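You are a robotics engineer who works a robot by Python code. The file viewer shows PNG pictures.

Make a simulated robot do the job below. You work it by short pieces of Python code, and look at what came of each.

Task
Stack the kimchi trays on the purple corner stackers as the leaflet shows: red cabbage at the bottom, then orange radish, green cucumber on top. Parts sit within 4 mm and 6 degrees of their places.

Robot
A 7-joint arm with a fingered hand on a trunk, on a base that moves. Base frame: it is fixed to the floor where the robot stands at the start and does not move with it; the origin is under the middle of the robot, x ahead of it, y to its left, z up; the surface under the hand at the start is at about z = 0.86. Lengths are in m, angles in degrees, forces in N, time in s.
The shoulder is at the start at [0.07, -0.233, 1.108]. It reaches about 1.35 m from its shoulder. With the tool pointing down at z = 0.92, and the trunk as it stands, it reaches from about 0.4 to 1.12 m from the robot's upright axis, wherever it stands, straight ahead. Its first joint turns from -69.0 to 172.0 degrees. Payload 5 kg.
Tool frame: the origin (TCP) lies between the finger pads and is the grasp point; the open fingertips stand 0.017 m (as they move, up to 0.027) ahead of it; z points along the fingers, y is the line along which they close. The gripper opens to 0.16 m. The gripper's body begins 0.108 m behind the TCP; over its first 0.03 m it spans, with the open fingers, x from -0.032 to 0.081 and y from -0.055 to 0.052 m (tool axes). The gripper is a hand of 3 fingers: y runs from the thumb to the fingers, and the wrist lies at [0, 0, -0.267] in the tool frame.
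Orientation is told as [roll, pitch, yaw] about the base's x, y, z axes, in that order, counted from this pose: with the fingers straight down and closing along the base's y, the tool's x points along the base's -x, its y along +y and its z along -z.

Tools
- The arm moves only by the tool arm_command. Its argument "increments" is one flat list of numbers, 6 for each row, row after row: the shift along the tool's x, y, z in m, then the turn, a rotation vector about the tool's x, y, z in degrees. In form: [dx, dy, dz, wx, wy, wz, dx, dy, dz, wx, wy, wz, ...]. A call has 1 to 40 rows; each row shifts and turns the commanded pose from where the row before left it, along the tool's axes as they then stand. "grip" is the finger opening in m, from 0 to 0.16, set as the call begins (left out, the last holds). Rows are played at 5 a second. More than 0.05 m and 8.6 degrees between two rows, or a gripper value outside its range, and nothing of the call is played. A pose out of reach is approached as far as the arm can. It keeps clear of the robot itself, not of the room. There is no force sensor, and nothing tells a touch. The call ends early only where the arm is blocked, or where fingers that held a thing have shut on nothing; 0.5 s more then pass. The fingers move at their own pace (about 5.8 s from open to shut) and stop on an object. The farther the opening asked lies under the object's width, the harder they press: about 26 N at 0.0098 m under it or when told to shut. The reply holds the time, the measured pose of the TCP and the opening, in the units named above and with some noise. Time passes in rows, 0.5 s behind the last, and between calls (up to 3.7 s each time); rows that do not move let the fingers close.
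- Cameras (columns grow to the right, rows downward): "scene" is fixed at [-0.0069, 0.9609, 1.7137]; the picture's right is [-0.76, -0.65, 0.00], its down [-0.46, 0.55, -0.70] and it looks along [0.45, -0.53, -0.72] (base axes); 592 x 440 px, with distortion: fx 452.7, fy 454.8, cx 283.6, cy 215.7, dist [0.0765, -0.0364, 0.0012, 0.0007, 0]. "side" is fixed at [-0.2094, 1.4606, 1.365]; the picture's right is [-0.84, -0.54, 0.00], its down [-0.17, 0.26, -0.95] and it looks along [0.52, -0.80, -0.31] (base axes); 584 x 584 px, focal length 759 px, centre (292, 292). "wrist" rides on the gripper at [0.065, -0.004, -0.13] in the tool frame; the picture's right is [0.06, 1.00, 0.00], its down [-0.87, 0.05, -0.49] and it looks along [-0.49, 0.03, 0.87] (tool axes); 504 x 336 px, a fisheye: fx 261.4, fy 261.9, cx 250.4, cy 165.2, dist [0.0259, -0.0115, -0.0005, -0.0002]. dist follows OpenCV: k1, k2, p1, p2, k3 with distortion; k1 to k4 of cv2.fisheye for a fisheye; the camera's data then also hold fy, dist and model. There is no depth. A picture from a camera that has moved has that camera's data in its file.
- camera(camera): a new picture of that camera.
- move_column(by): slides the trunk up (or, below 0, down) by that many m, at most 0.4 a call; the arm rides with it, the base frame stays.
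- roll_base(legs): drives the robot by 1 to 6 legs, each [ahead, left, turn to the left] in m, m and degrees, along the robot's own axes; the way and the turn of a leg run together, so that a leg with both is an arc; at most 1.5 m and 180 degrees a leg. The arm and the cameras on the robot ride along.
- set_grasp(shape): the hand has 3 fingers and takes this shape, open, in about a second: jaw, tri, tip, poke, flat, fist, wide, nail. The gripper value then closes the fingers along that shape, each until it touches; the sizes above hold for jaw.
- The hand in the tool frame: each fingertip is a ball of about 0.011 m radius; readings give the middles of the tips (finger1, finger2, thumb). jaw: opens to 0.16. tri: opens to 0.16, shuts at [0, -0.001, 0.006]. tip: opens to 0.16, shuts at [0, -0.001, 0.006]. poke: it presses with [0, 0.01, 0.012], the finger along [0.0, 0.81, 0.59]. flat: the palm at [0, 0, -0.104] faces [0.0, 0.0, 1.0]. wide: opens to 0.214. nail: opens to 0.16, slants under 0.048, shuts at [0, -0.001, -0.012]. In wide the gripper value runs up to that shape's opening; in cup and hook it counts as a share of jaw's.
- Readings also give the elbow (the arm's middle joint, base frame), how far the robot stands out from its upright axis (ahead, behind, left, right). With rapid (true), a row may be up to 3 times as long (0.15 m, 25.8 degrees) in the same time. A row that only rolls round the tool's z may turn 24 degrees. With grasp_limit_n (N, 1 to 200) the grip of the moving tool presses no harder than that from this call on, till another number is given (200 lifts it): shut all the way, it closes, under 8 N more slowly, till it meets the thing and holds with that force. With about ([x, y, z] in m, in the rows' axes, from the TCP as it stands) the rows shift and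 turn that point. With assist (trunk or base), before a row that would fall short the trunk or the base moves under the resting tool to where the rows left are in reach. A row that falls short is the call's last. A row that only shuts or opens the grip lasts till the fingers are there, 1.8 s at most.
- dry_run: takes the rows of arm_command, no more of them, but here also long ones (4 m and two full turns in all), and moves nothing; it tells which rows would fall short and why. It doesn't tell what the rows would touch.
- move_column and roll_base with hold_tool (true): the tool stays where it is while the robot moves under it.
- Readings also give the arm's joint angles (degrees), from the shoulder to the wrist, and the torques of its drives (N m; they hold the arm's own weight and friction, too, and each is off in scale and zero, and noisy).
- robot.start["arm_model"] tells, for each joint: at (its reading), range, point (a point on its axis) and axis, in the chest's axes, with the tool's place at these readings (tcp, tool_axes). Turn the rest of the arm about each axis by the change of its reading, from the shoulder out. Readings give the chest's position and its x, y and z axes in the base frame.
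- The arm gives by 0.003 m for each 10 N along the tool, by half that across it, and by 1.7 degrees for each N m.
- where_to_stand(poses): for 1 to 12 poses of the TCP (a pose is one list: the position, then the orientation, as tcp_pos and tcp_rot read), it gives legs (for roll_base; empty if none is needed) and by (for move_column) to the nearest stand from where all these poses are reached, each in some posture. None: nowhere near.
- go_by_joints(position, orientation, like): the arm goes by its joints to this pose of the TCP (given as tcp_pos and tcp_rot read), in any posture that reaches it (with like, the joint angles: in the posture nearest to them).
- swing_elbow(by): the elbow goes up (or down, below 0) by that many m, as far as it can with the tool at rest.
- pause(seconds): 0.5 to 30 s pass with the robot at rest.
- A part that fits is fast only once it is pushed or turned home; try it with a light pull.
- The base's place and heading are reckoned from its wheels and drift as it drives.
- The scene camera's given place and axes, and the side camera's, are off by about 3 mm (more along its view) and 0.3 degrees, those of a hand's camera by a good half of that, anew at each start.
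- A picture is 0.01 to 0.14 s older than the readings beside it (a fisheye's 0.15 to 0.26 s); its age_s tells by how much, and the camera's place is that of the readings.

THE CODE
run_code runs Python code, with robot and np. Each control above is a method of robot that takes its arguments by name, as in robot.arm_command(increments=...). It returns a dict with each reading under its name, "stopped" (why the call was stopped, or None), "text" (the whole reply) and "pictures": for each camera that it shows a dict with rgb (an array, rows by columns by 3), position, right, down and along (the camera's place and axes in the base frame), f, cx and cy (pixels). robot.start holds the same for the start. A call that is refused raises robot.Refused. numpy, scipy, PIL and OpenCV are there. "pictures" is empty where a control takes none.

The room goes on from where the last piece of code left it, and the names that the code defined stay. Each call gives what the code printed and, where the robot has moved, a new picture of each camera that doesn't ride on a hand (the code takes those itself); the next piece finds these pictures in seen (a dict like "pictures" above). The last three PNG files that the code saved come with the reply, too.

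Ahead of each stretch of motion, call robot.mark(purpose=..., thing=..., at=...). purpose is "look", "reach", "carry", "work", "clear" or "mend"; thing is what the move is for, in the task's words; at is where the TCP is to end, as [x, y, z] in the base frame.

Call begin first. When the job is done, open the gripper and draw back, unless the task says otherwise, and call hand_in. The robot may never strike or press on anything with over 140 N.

Request:
begin()

```text
The code runs in /workdir/runs/start0.
clock: 0.0
tcp_pos: [0.6922, 0.0372, 1.1615]
tcp_rot: [0.0, 0.1, -0.1]
finger_gap: 0.1601
shape: jaw
fingertips: [[0.0152, 0.0896, 0.0062], [-0.0149, 0.0897, 0.0067], [0.0004, -0.0913, 0.0052]]
joint angles: [137.1, 14.0, -107.4, 93.5, -83.7, 44.8, 74.8]
joint torques: [42.83, 3.23, 14.79, -12.42, -0.07, 0.15, -0.29]
elbow: [0.4574, -0.3325, 1.5066]
trunk travel left (down, up): [-0.498, 0.442]
robot x, y, heading: [-0.0004, 0.004, 0.1]
stands out: [0.755, 0.28, 0.28, 0.421]
chest position: [0.0041, -0.0024, 1.1073]
chest axes: [[1.0, 0.0, -0.0042], [0.0, 1.0, 0.0021], [0.0042, -0.0021, 1.0]]
at 0 s; pictures: scene, side
```

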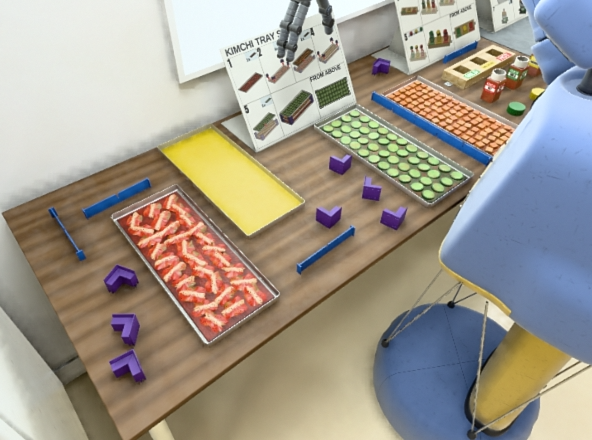

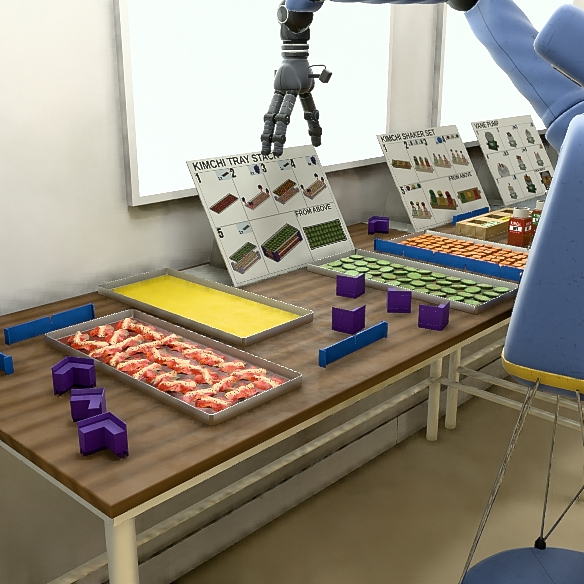

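```python
import cv2, json
from PIL import Image
print(robot.start.keys())
print(robot.start['arm_model'])
print(robot.start['text'])
P={}
for c in ['scene','side','wrist']:
    r=robot.camera(camera=c)
    P[c]=r['pictures'][c]
    print({k:v for k,v in P[c].items() if k!='rgb'})
def save(name,img,s=1):
    if s!=1: img=cv2.resize(img,None,fx=s,fy=s,interpolation=cv2.INTER_CUBIC)
    Image.fromarray(img).save(name)
save('w0.png',P['wrist']['rgb'],3)
save('l1.png',P['side']['rgb'][135:295,180:365],6)
save('l2.png',P['scene']['rgb'][15:160,210:365],6)
```

```text
dict_keys(['stopped', 'text', 'clock', 'tcp_pos', 'tcp_rot', 'finger_gap', 'shape', 'fingertips', 'joint angles', 'joint torques', 'elbow', 'trunk travel left (down, up)', 'robot x, y, heading', 'stands out', 'chest position', 'chest axes', 'pictures', 'arm_model'])
{'at': [137.08, 13.98, -107.42, 93.47, -83.69, 44.81, 74.82], 'range': [[-66.0, 170.0], [-23.0, 147.0], [-147.0, 147.0], [2.0, 144.0], [-84.0, 84.0], [-115.0, 115.0], [-172.0, 172.0]], 'point': [[0.0654, -0.1429, 0.0011], [0.0654, -0.2309, 0.0013], [0.1762, -0.2713, 0.1216], [0.449, -0.3308, 0.4009], [0.617, 0.0604, 0.3943], [0.6816, 0.0428, 0.328], [0.682, 0.0426, 0.273]], 'axis': [[0.0, -1.0, 0.0021], [0.7351, -0.0014, -0.6779], [0.6579, -0.2401, 0.7139], [-0.6524, 0.292, 0.6994], [0.6794, -0.1836, 0.7104], [0.2621, 0.965, -0.0013], [0.0074, -0.0034, -1.0]], 'slides': [False, False, False, False, False, False, False], 'tcp': [0.6836, 0.0419, 0.0613], 'tool_axes': [[-1.0, 0.0002, -0.0074], [0.0002, 1.0, -0.0034], [0.0074, -0.0034, -1.0]]}
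clock: 0.0
tcp_pos: [0.6922, 0.0372, 1.1615]
tcp_rot: [0.0, 0.1, -0.1]
finger_gap: 0.1601
shape: jaw
fingertips: [[0.0152, 0.0896, 0.0062], [-0.0149, 0.0897, 0.0067], [0.0004, -0.0913, 0.0052]]
joint angles: [137.1, 14.0, -107.4, 93.5, -83.7, 44.8, 74.8]
joint torques: [42.83, 3.23, 14.79, -12.42, -0.07, 0.15, -0.29]
elbow: [0.4574, -0.3325, 1.5066]
trunk travel left (down, up): [-0.498, 0.442]
robot x, y, heading: [-0.0004, 0.004, 0.1]
stands out: [0.755, 0.28, 0.28, 0.421]
chest position: [0.0041, -0.0024, 1.1073]
chest axes: [[1.0, 0.0, -0.0042], [0.0, 1.0, 0.0021], [0.0042, -0.0021, 1.0]]
{'position': array([-0.0069,  0.9609,  1.7137]), 'right': array([-0.7626, -0.6469,  0.    ]), 'down': array([-0.4649,  0.5481, -0.6953]), 'along': array([ 0.4498, -0.5302, -0.7187]), 'f': 452.7, 'cx': 283.6, 'cy': 215.7, 'fy': 454.8, 'dist': array([ 0.0765, -0.0364,  0.0012,  0.0007,  0.    ]), 'model': 'radial', 'age_s': 0.102}
{'position': array([-0.2094,  1.4606,  1.365 ]), 'right': array([-0.8403, -0.5421,  0.    ]), 'down': array([-0.1666,  0.2583, -0.9516]), 'along': array([ 0.5158, -0.7996, -0.3074]), 'f': 758.7, 'cx': 292.0, 'cy': 292.0, 'age_s': 0.068}
{'position': array([0.6289, 0.0316, 1.2913]), 'right': array([-0.0614,  0.9981,  0.0016]), 'down': array([0.87  , 0.0528, 0.4902]), 'along': array([ 0.4892,  0.0314, -0.8716]), 'f': 261.4, 'cx': 250.4, 'cy': 165.2, 'fy': 261.9, 'dist': array([ 0.0259, -0.0115, -0.0005, -0.0002]), 'model': 'fisheye', 'age_s': 0.188}
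at 0 s; pictures: w0.png, l1.png, l2.png
```

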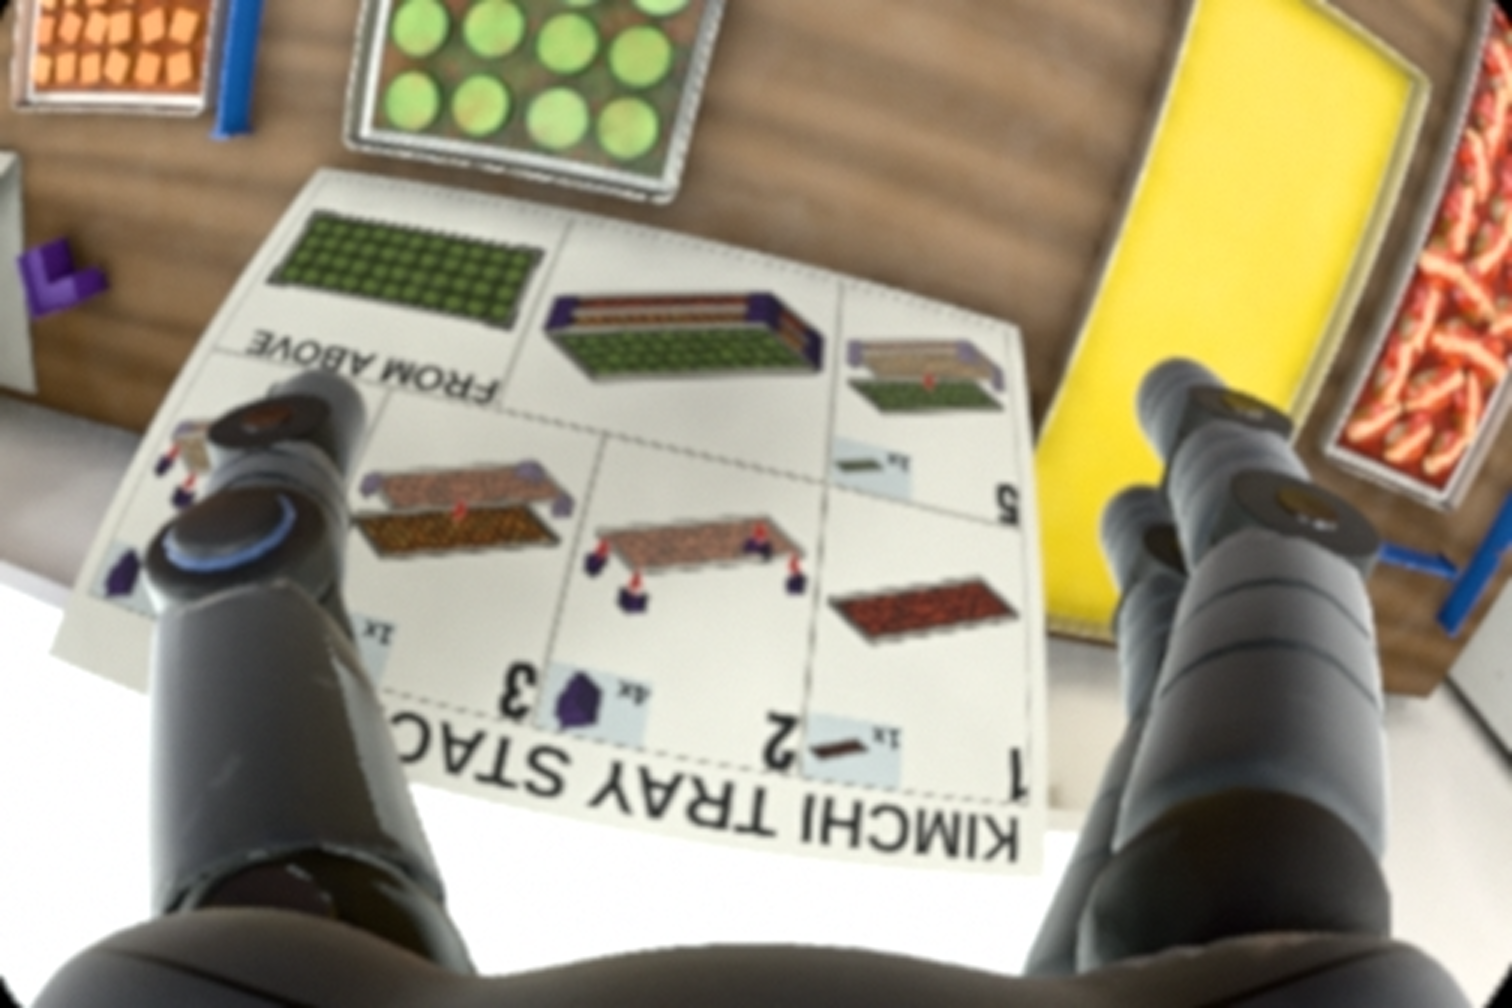

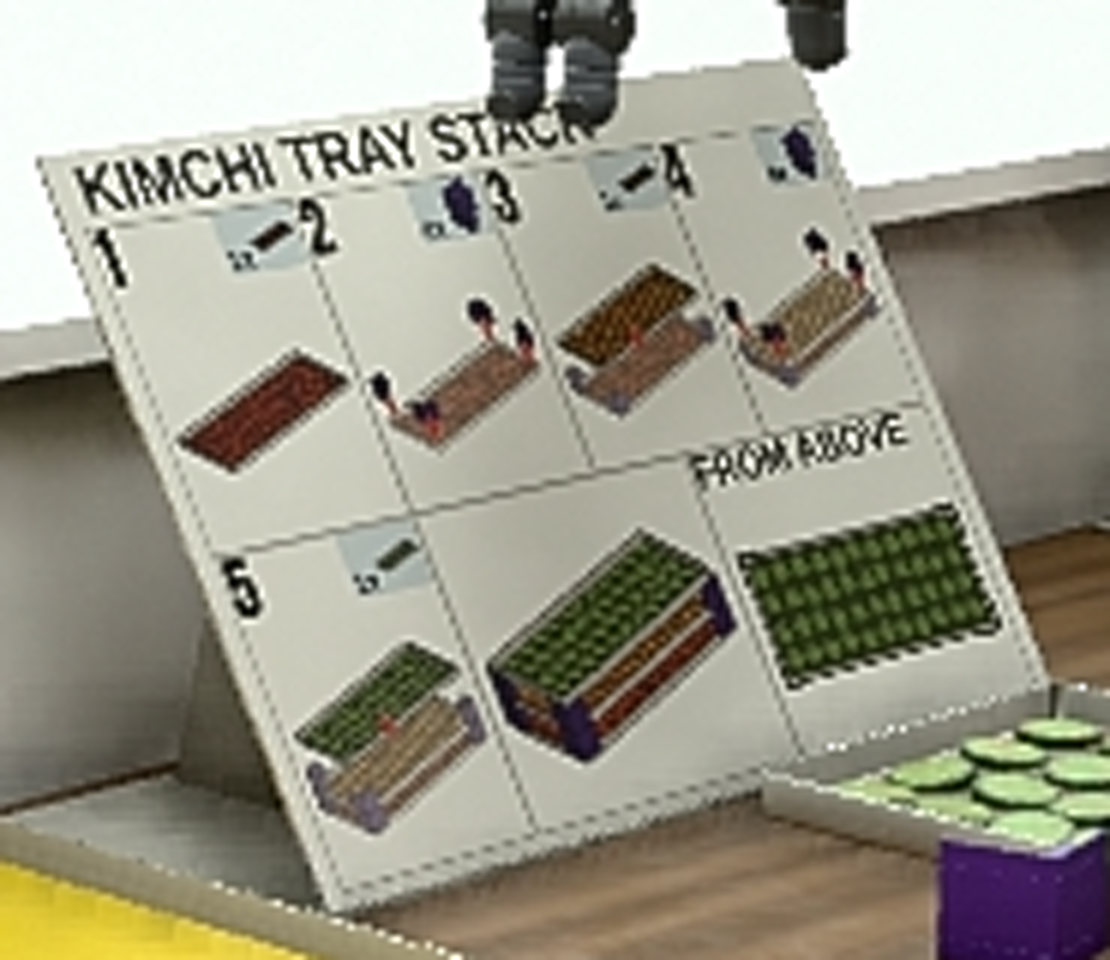

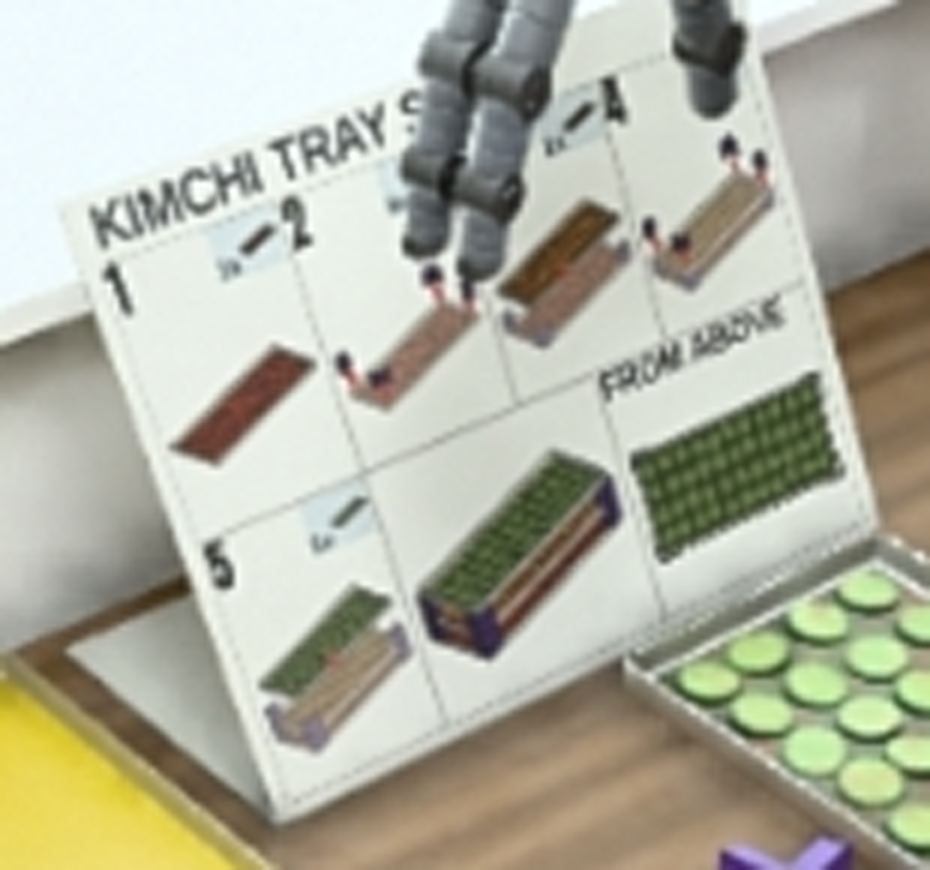

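```python
def grab(c,n=8):
    acc=None
    for i in range(n):
        r=robot.camera(camera=c); p=r['pictures'][c]
        acc=p['rgb'].astype(np.float32) if acc is None else acc+p['rgb']
    p=dict(p); p['rgb']=np.clip(acc/n+0.5,0,255).astype(np.uint8); p['clock']=r.get('clock')
    return p
for c in ['scene','side','wrist']:
    P[c]=grab(c)
    print(P[c]['clock'])
P0=dict(P)
print(r.keys(), r['text'])
save('a.png',P['side']['rgb'][340:470,35:165],9)
save('b.png',P['side']['rgb'][260:345,320:460],9)
save('c.png',P['scene']['rgb'][255:390,90:165],9)
```

```text
None
None
None
dict_keys(['stopped', 'text', 'taken', 'pictures']) taken
at 0 s; pictures: a.png, b.png, c.png
```

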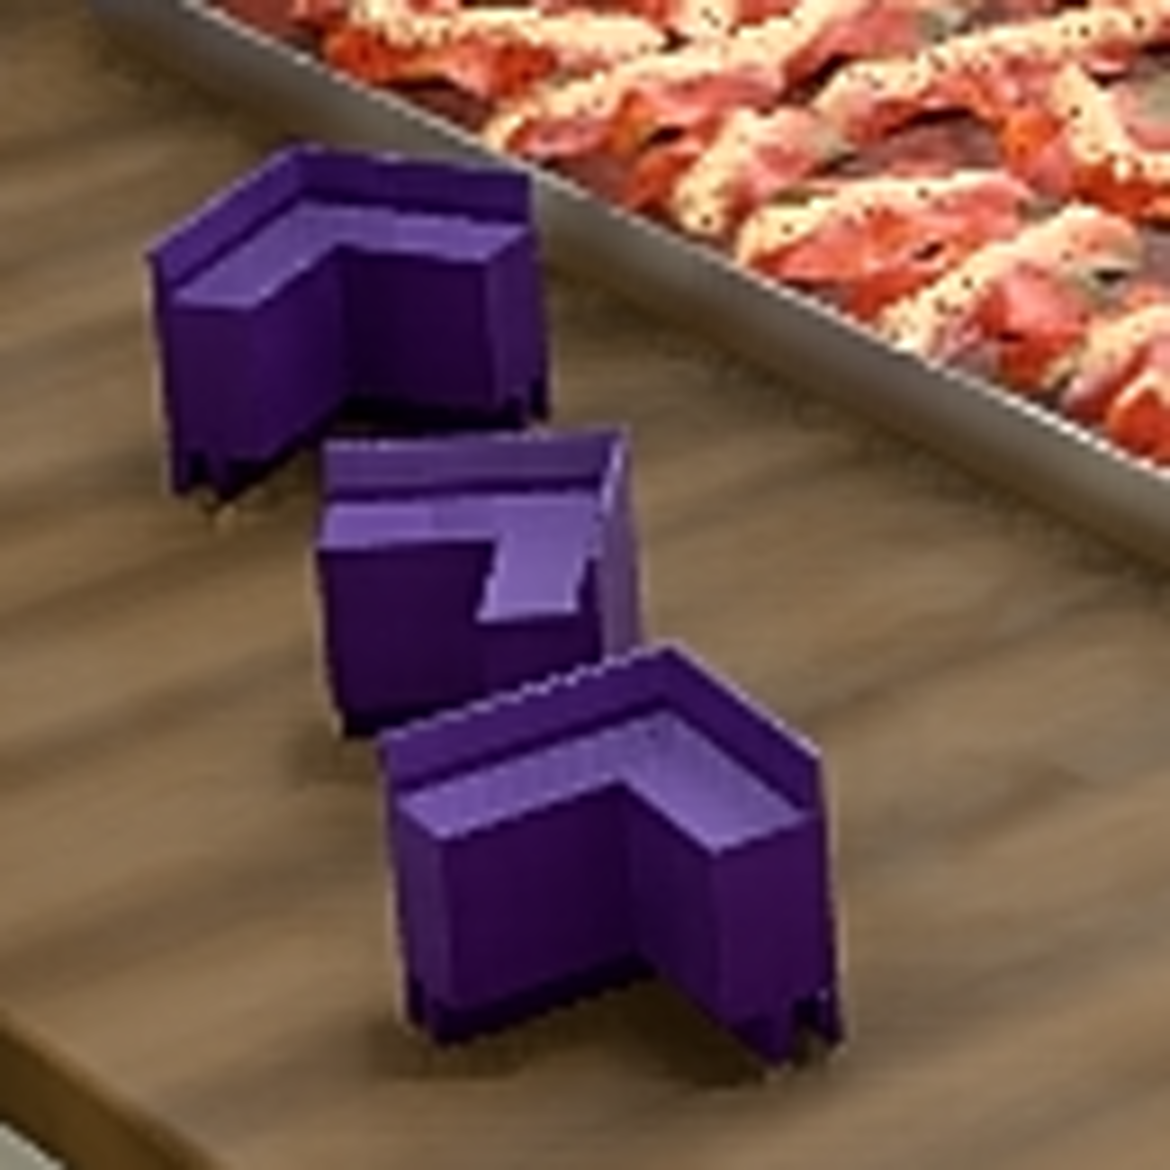

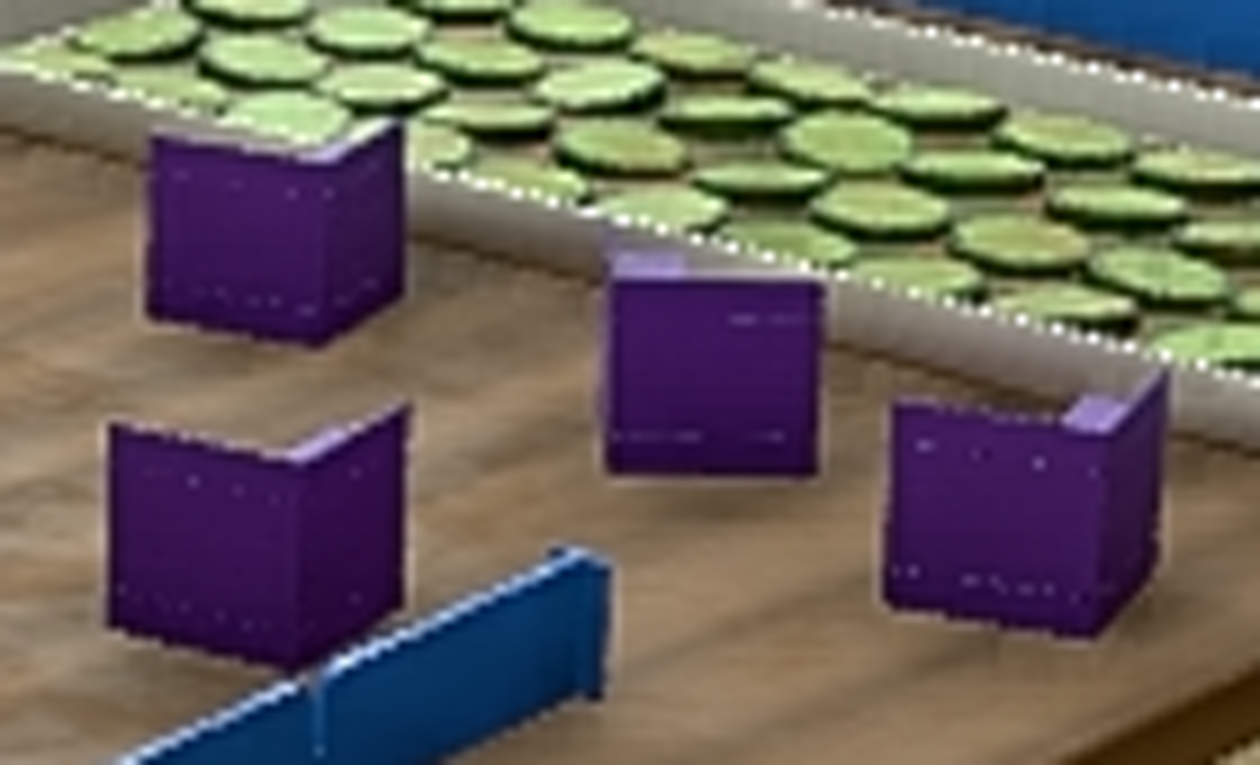

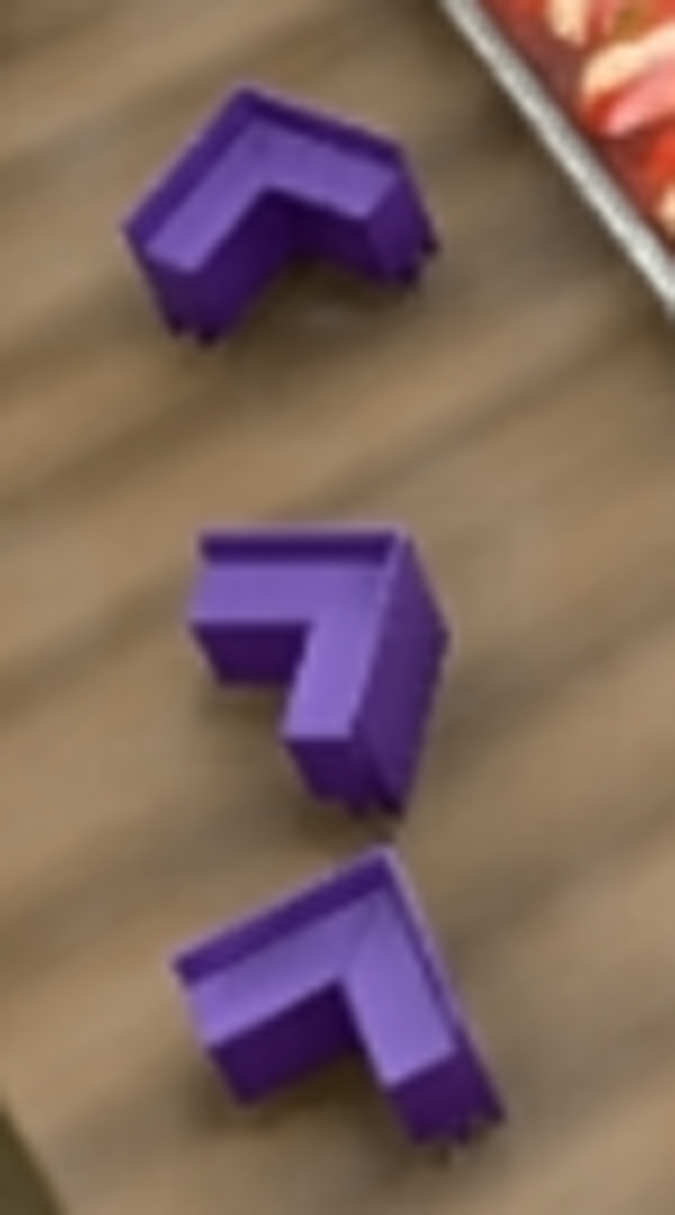

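```python
def camR(p): return np.array([p['right'],p['down'],p['along']],float)
def proj(p,X):
    X=np.atleast_2d(np.array(X,float)); Y=(X-p['position'])@camR(p).T
    fx=p['f']; fy=p.get('fy',fx); m=p.get('model')
    if m=='fisheye':
        r=np.hypot(Y[:,0],Y[:,1]); th=np.arctan2(r,Y[:,2]); k=p['dist']
        td=th*(1+k[0]*th**2+k[1]*th**4+k[2]*th**6+k[3]*th**8)
        s=td/np.maximum(r,1e-12); x=Y[:,0]*s; y=Y[:,1]*s
    else:
        x=Y[:,0]/Y[:,2]; y=Y[:,1]/Y[:,2]
        if m=='radial':
            k1,k2,p1,p2,k3=p['dist']; r2=x*x+y*y; g=1+k1*r2+k2*r2**2+k3*r2**3
            x,y=x*g+2*p1*x*y+p2*(r2+2*x*x), y*g+p1*(r2+2*y*y)+2*p2*x*y
    return np.stack([fx*x+p['cx'],fy*y+p['cy']],1)
def ray(p,uv):
    uv=np.atleast_2d(np.array(uv,float)); fx=p['f']; fy=p.get('fy',fx); m=p.get('model')
    x=(uv[:,0]-p['cx'])/fx; y=(uv[:,1]-p['cy'])/fy
    if m=='fisheye':
        td=np.hypot(x,y); th=td.copy(); k=p['dist']
        for i in range(20): th=td/(1+k[0]*th**2+k[1]*th**4+k[2]*th**6+k[3]*th**8)
        s=np.sin(th)/np.maximum(td,1e-12); d=np.stack([x*s,y*s,np.cos(th)],1)
    else:
        if m=='radial':
            k1,k2,p1,p2,k3=p['dist']; x0,y0=x.copy(),y.copy()
            for i in range(20):
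                r2=x*x+y*y; g=1+k1*r2+k2*r2**2+k3*r2**3
                x,y=(x0-2*p1*x*y-p2*(r2+2*x*x))/g,(y0-p1*(r2+2*y*y)-2*p2*x*y)/g
        d=np.stack([x,y,np.ones_like(x)],1)
    d=d@camR(p); return d/np.linalg.norm(d,axis=1)[:,None]
def onz(p,uv,z):
    d=ray(p,uv); t=(z-p['position'][2])/d[:,2]; return p['position']+d*t[:,None]
def tri(obs):
    A=np.zeros((3,3)); b=np.zeros(3)
    for p,uv in obs:
        d=ray(p,uv)[0]; M=np.eye(3)-np.outer(d,d); A+=M; b+=M@p['position']
    X=np.linalg.solve(A,b); return X,[np.round(proj(p,X)[0]-uv,2) for p,uv in obs]
def ortho(p,z,xr,yr,res=0.001,grid=0.1):
    # up = +x, left = +y
    xs=np.arange(xr[1],xr[0],-res); ys=np.arange(yr[1],yr[0],-res)
    Xg,Yg=np.meshgrid(xs,ys,indexing='ij')
    uv=proj(p,np.stack([Xg.ravel(),Yg.ravel(),np.full(Xg.size,z)],1)).astype(np.float32)
    im=cv2.remap(p['rgb'],uv[:,0].reshape(Xg.shape),uv[:,1].reshape(Xg.shape),cv2.INTER_CUBIC)
    if grid:
        for x in np.arange(np.ceil(xr[0]/grid)*grid,xr[1],grid):
            r=int(round((xr[1]-x)/res)); cv2.line(im,(0,r),(im.shape[1],r),(0,255,255),1); cv2.putText(im,'%.2f'%x,(2,r-2),0,0.4,(255,255,255),1)
        for y in np.arange(np.ceil(yr[0]/grid)*grid,yr[1],grid):
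            c=int(round((yr[1]-y)/res)); cv2.line(im,(c,0),(c,im.shape[0]),(0,255,255),1); cv2.putText(im,'%.2f'%y,(c+2,12),0,0.4,(255,255,255),1)
    return im
def cp(x0,y0,s,u,v): return np.array([x0+(u+0.5)/s-0.5,y0+(v+0.5)/s-0.5])
np.set_printoptions(precision=4,suppress=True,linewidth=160)
S,C=P['side'],P['scene']
for nm,a,b in [('top corner',(670,643),(388,846)),('top endL',(380,742),(172,964)),('top endR',(820,755),(470,1030)),('inner ledge',(622,782),(340,982)),('ledge L in',(440,838),(212,1046)),('ledge R in',(716,852),(388,1086)),('bot R out',(845,1040),(506,1120)),
  ('top corner2',(625,428),(405,528)),('top corner1',(298,146),(245,87)),('bot',(550,415),(440,252))]:
    print(nm,tri([(S,cp(35,340,9,*a)),(C,cp(90,255,9,*b))]))
save('a.png',ortho(C,0.86,(0.2,1.0),(-0.75,0.95),0.001))
save('b.png',C['rgb'],3)
save('c.png',S['rgb'][180:540],3)
```

```text
top corner (array([0.496 , 0.8198, 0.8993]), [array([0.38, 0.17]), array([-0.3 , -0.05])])
top endL (array([0.5089, 0.8644, 0.8988]), [array([0.42, 0.19]), array([-0.33, -0.05])])
top endR (array([0.4494, 0.8345, 0.9002]), [array([1.08, 0.37]), array([-0.79, -0.16])])
inner ledge (array([0.4833, 0.8432, 0.8904]), [array([0.08, 0.08]), array([-0.08, -0.  ])])
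ledge L in (array([0.4929, 0.8686, 0.8898]), [array([0.48, 0.21]), array([-0.37, -0.06])])
ledge R in (array([0.457 , 0.8504, 0.89  ]), [array([0.05, 0.07]), array([-0.06,  0.  ])])
bot R out (array([0.4517, 0.8337, 0.8533]), [array([-0.17,  0.01]), array([0.1 , 0.04])])
top corner2 (array([0.5574, 0.77  , 0.8994]), [array([0.26, 0.14]), array([-0.21, -0.04])])
top corner1 (array([0.6919, 0.7181, 0.8992]), [array([0.3 , 0.16]), array([-0.24, -0.05])])
bot (array([0.6494, 0.7041, 0.8527]), [array([0.24, 0.13]), array([-0.2 , -0.04])])
at 0 s; pictures: a.png, b.png, c.png
```

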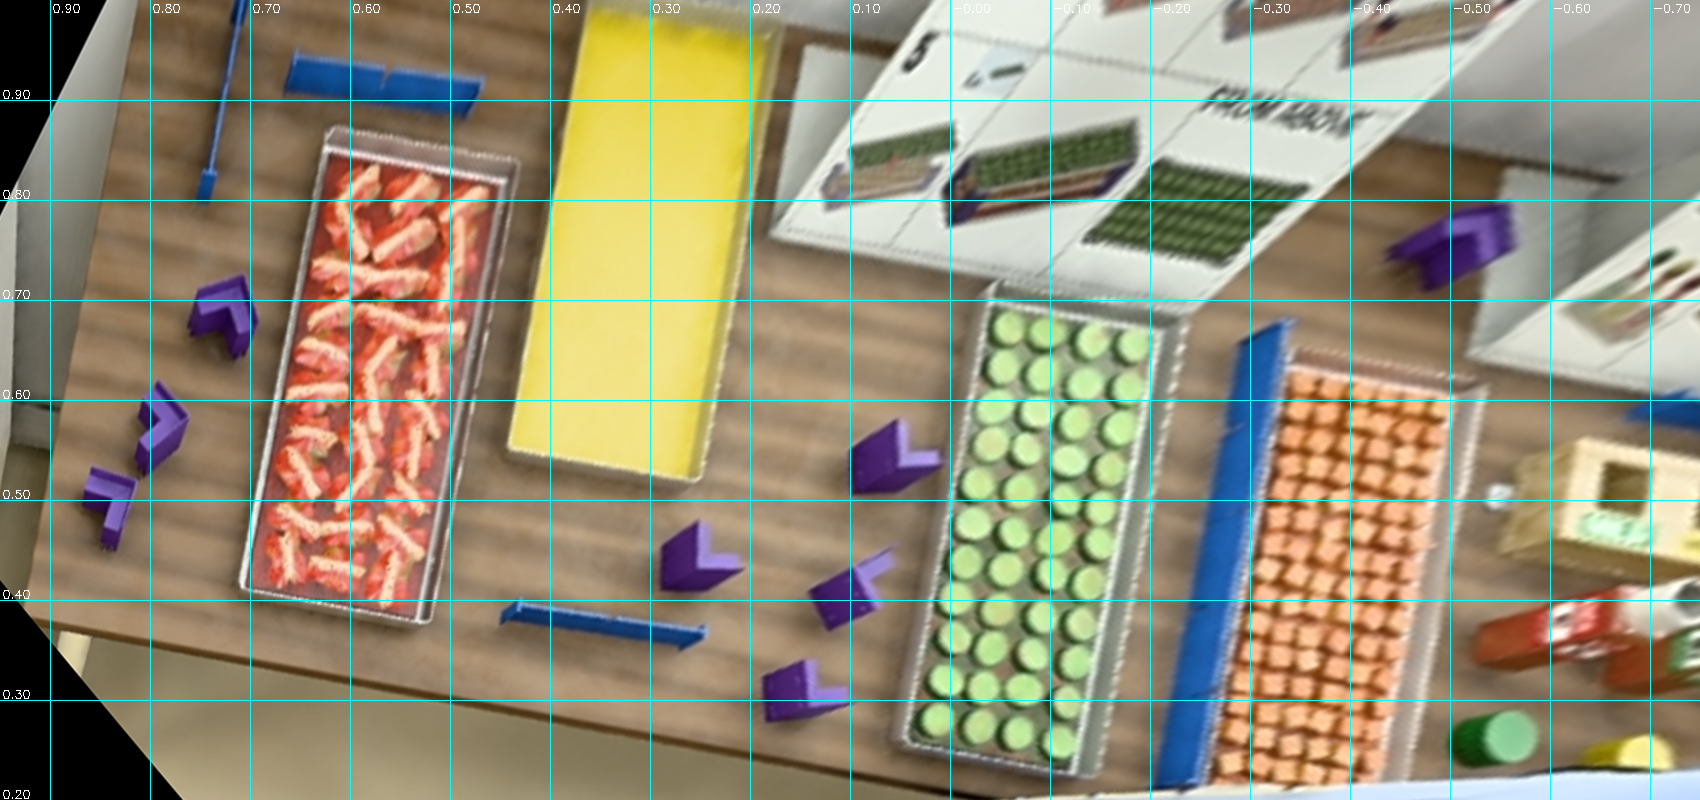

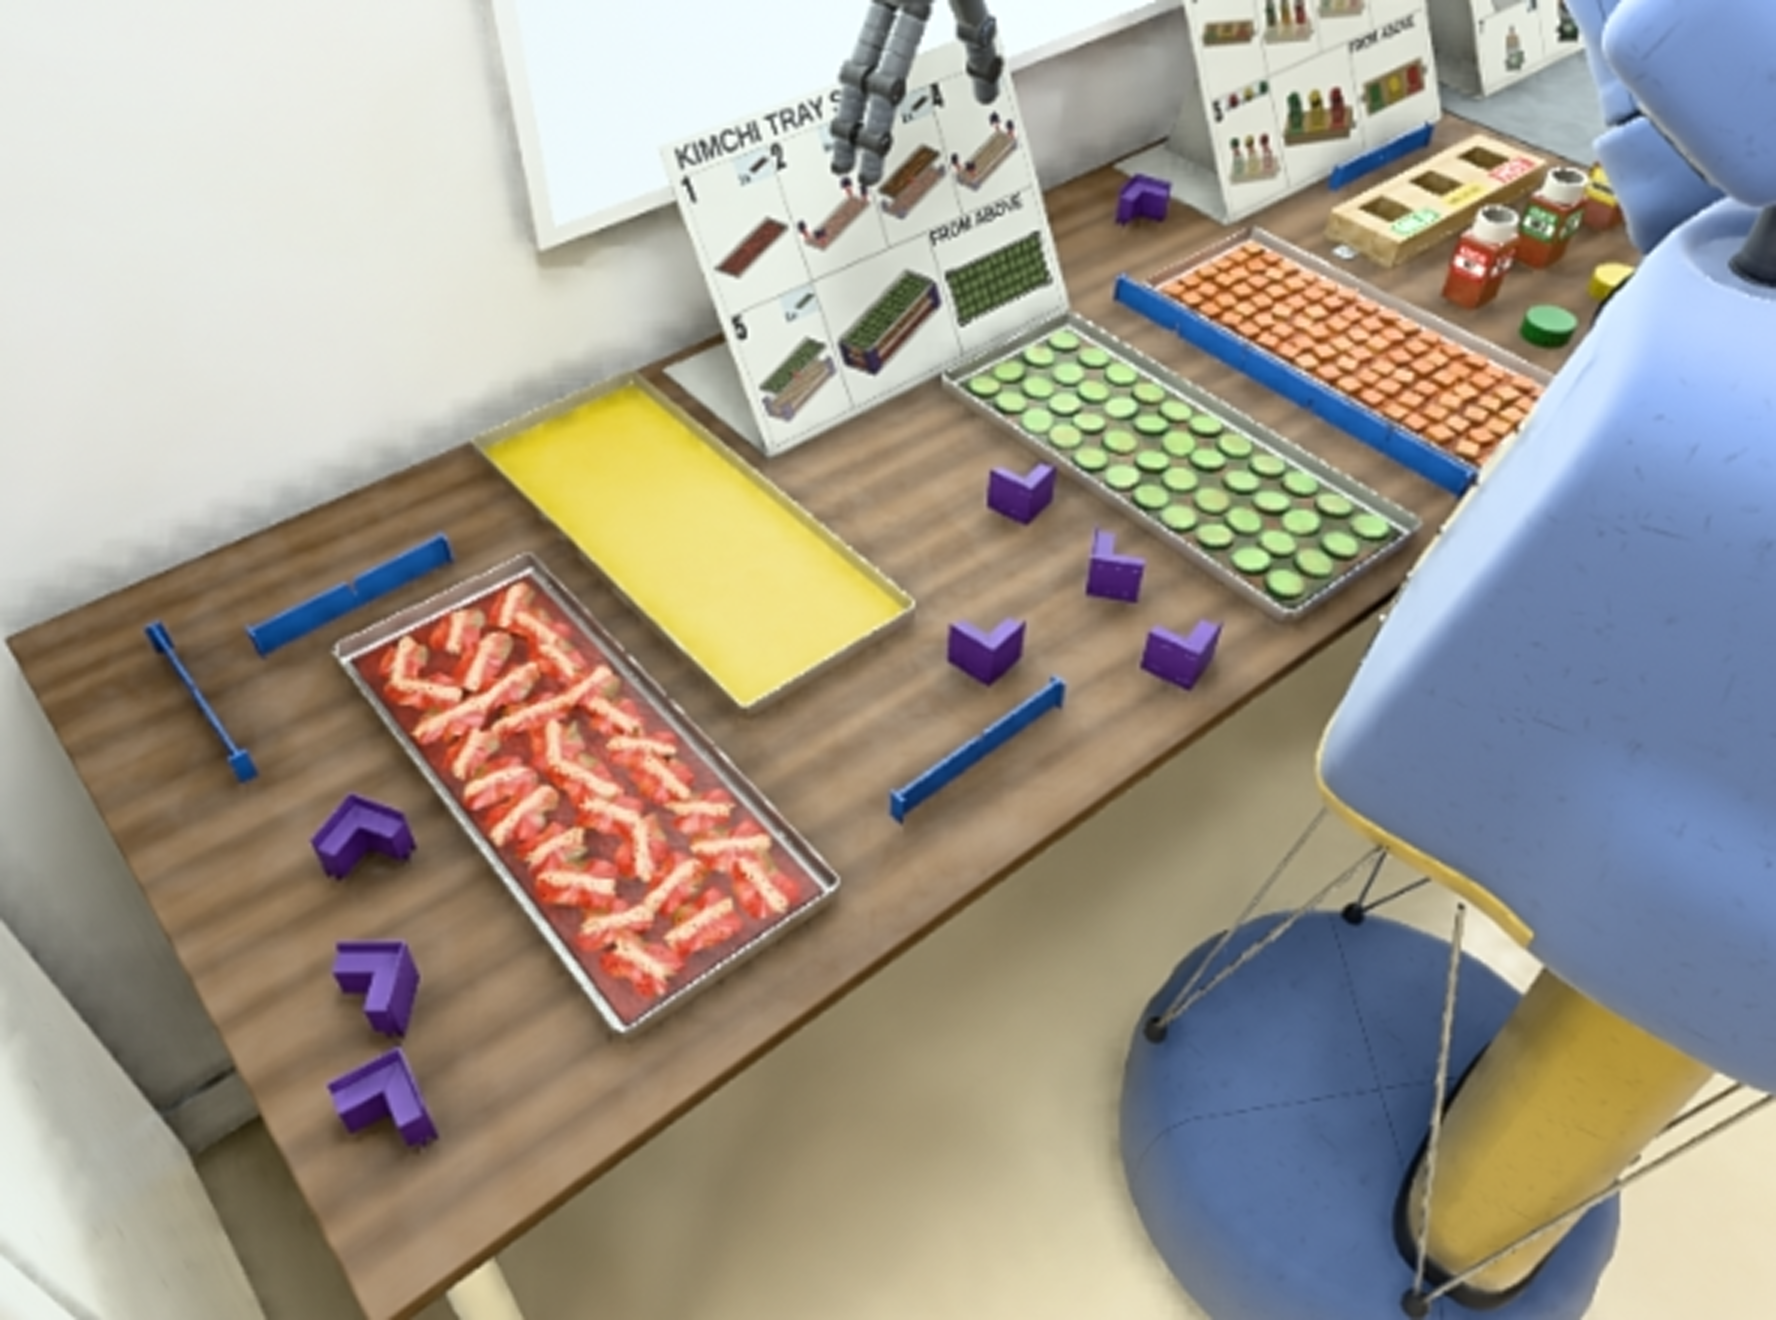

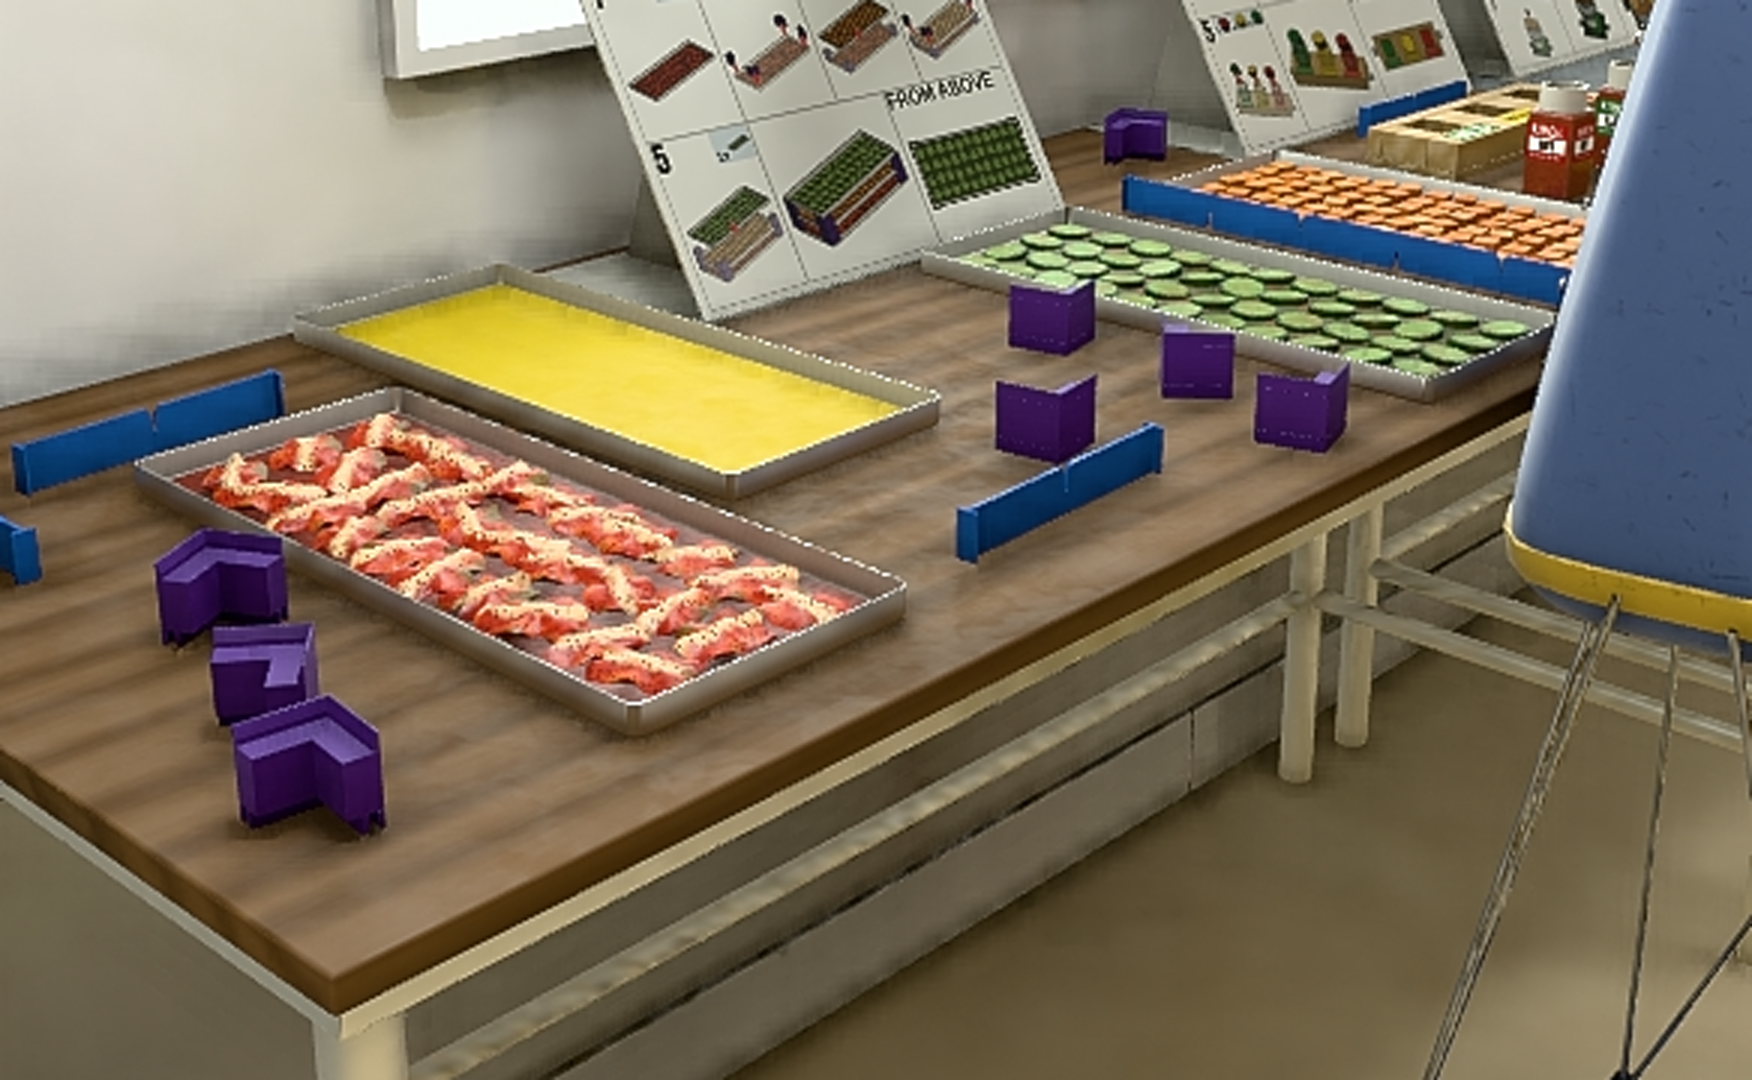

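```python
def crop(p,c,h=20,s=10,pts=None,lines=None,img=None,gam=1.0):
    x0=int(round(c[0]))-h; y0=int(round(c[1]))-h
    src=p['rgb'] if img is None else img
    M=np.array([[1/s,0,x0+0.5/s-0.5],[0,1/s,y0+0.5/s-0.5]])
    im=cv2.warpAffine(src,M,(2*h*s,2*h*s),flags=cv2.INTER_CUBIC|cv2.WARP_INVERSE_MAP)
    if gam!=1: im=(255*(im/255.)**gam).astype(np.uint8)
    T=lambda q:((np.array(q)-[x0,y0]+0.5)*s-0.5)
    if lines is not None:
        for L in lines:
            L=np.array(L,float)
            Q=np.concatenate([np.linspace(L[i],L[i+1],12) for i in range(len(L)-1)])
            q=T(proj(p,Q))
            cv2.polylines(im,[np.round(q*16).astype(np.int32)],False,(0,255,0),1,cv2.LINE_AA,4)
    if pts is not None:
        for q in T(proj(p,pts)): cv2.circle(im,(int(q[0]),int(q[1])),3,(255,255,0),1)
    cv2.putText(im,'%d,%d'%(x0,y0),(2,12),0,0.45,(255,255,0),1)
    return im
def tile(ims,n):
    while len(ims)%n: ims=ims+[np.zeros_like(ims[0])]
    return np.vstack([np.hstack(ims[i:i+n]) for i in range(0,len(ims),n)])
cs=[(335,648),(528,553),(838,880),(622,1031)]; ss=[(135,463),(395,388),(906,582),(632,704)]
ims=[crop(C,cp(0,0,3,*c),16,12) for c in cs]+[crop(S,cp(0,180,3,*c),16,12) for c in ss]
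save('a.png',tile(ims,4))
for a,b in zip(cs,ss): print(tri([(C,cp(0,0,3,*a)),(S,cp(0,180,3,*b))]))
W=P['wrist']
save('b.png',W['rgb'][0:120,0:250],7)
save('c.png',np.vstack([C['rgb'][45:175,355:535],S['rgb'][205:300,355:535]]),7)
```

```text
(array([0.8598, 0.6254, 0.8707]), [array([-0.58, -0.16]), array([0.74, 0.34])])
(array([0.8276, 0.4396, 0.8707]), [array([-0.17, -0.05]), array([0.22, 0.12])])
(array([0.3732, 0.529 , 0.8747]), [array([-0.11, -0.03]), array([0.16, 0.07])])
(array([0.4077, 0.7135, 0.873 ]), [array([-0.66, -0.16]), array([0.93, 0.27])])
at 0 s; pictures: a.png, b.png, c.png
```

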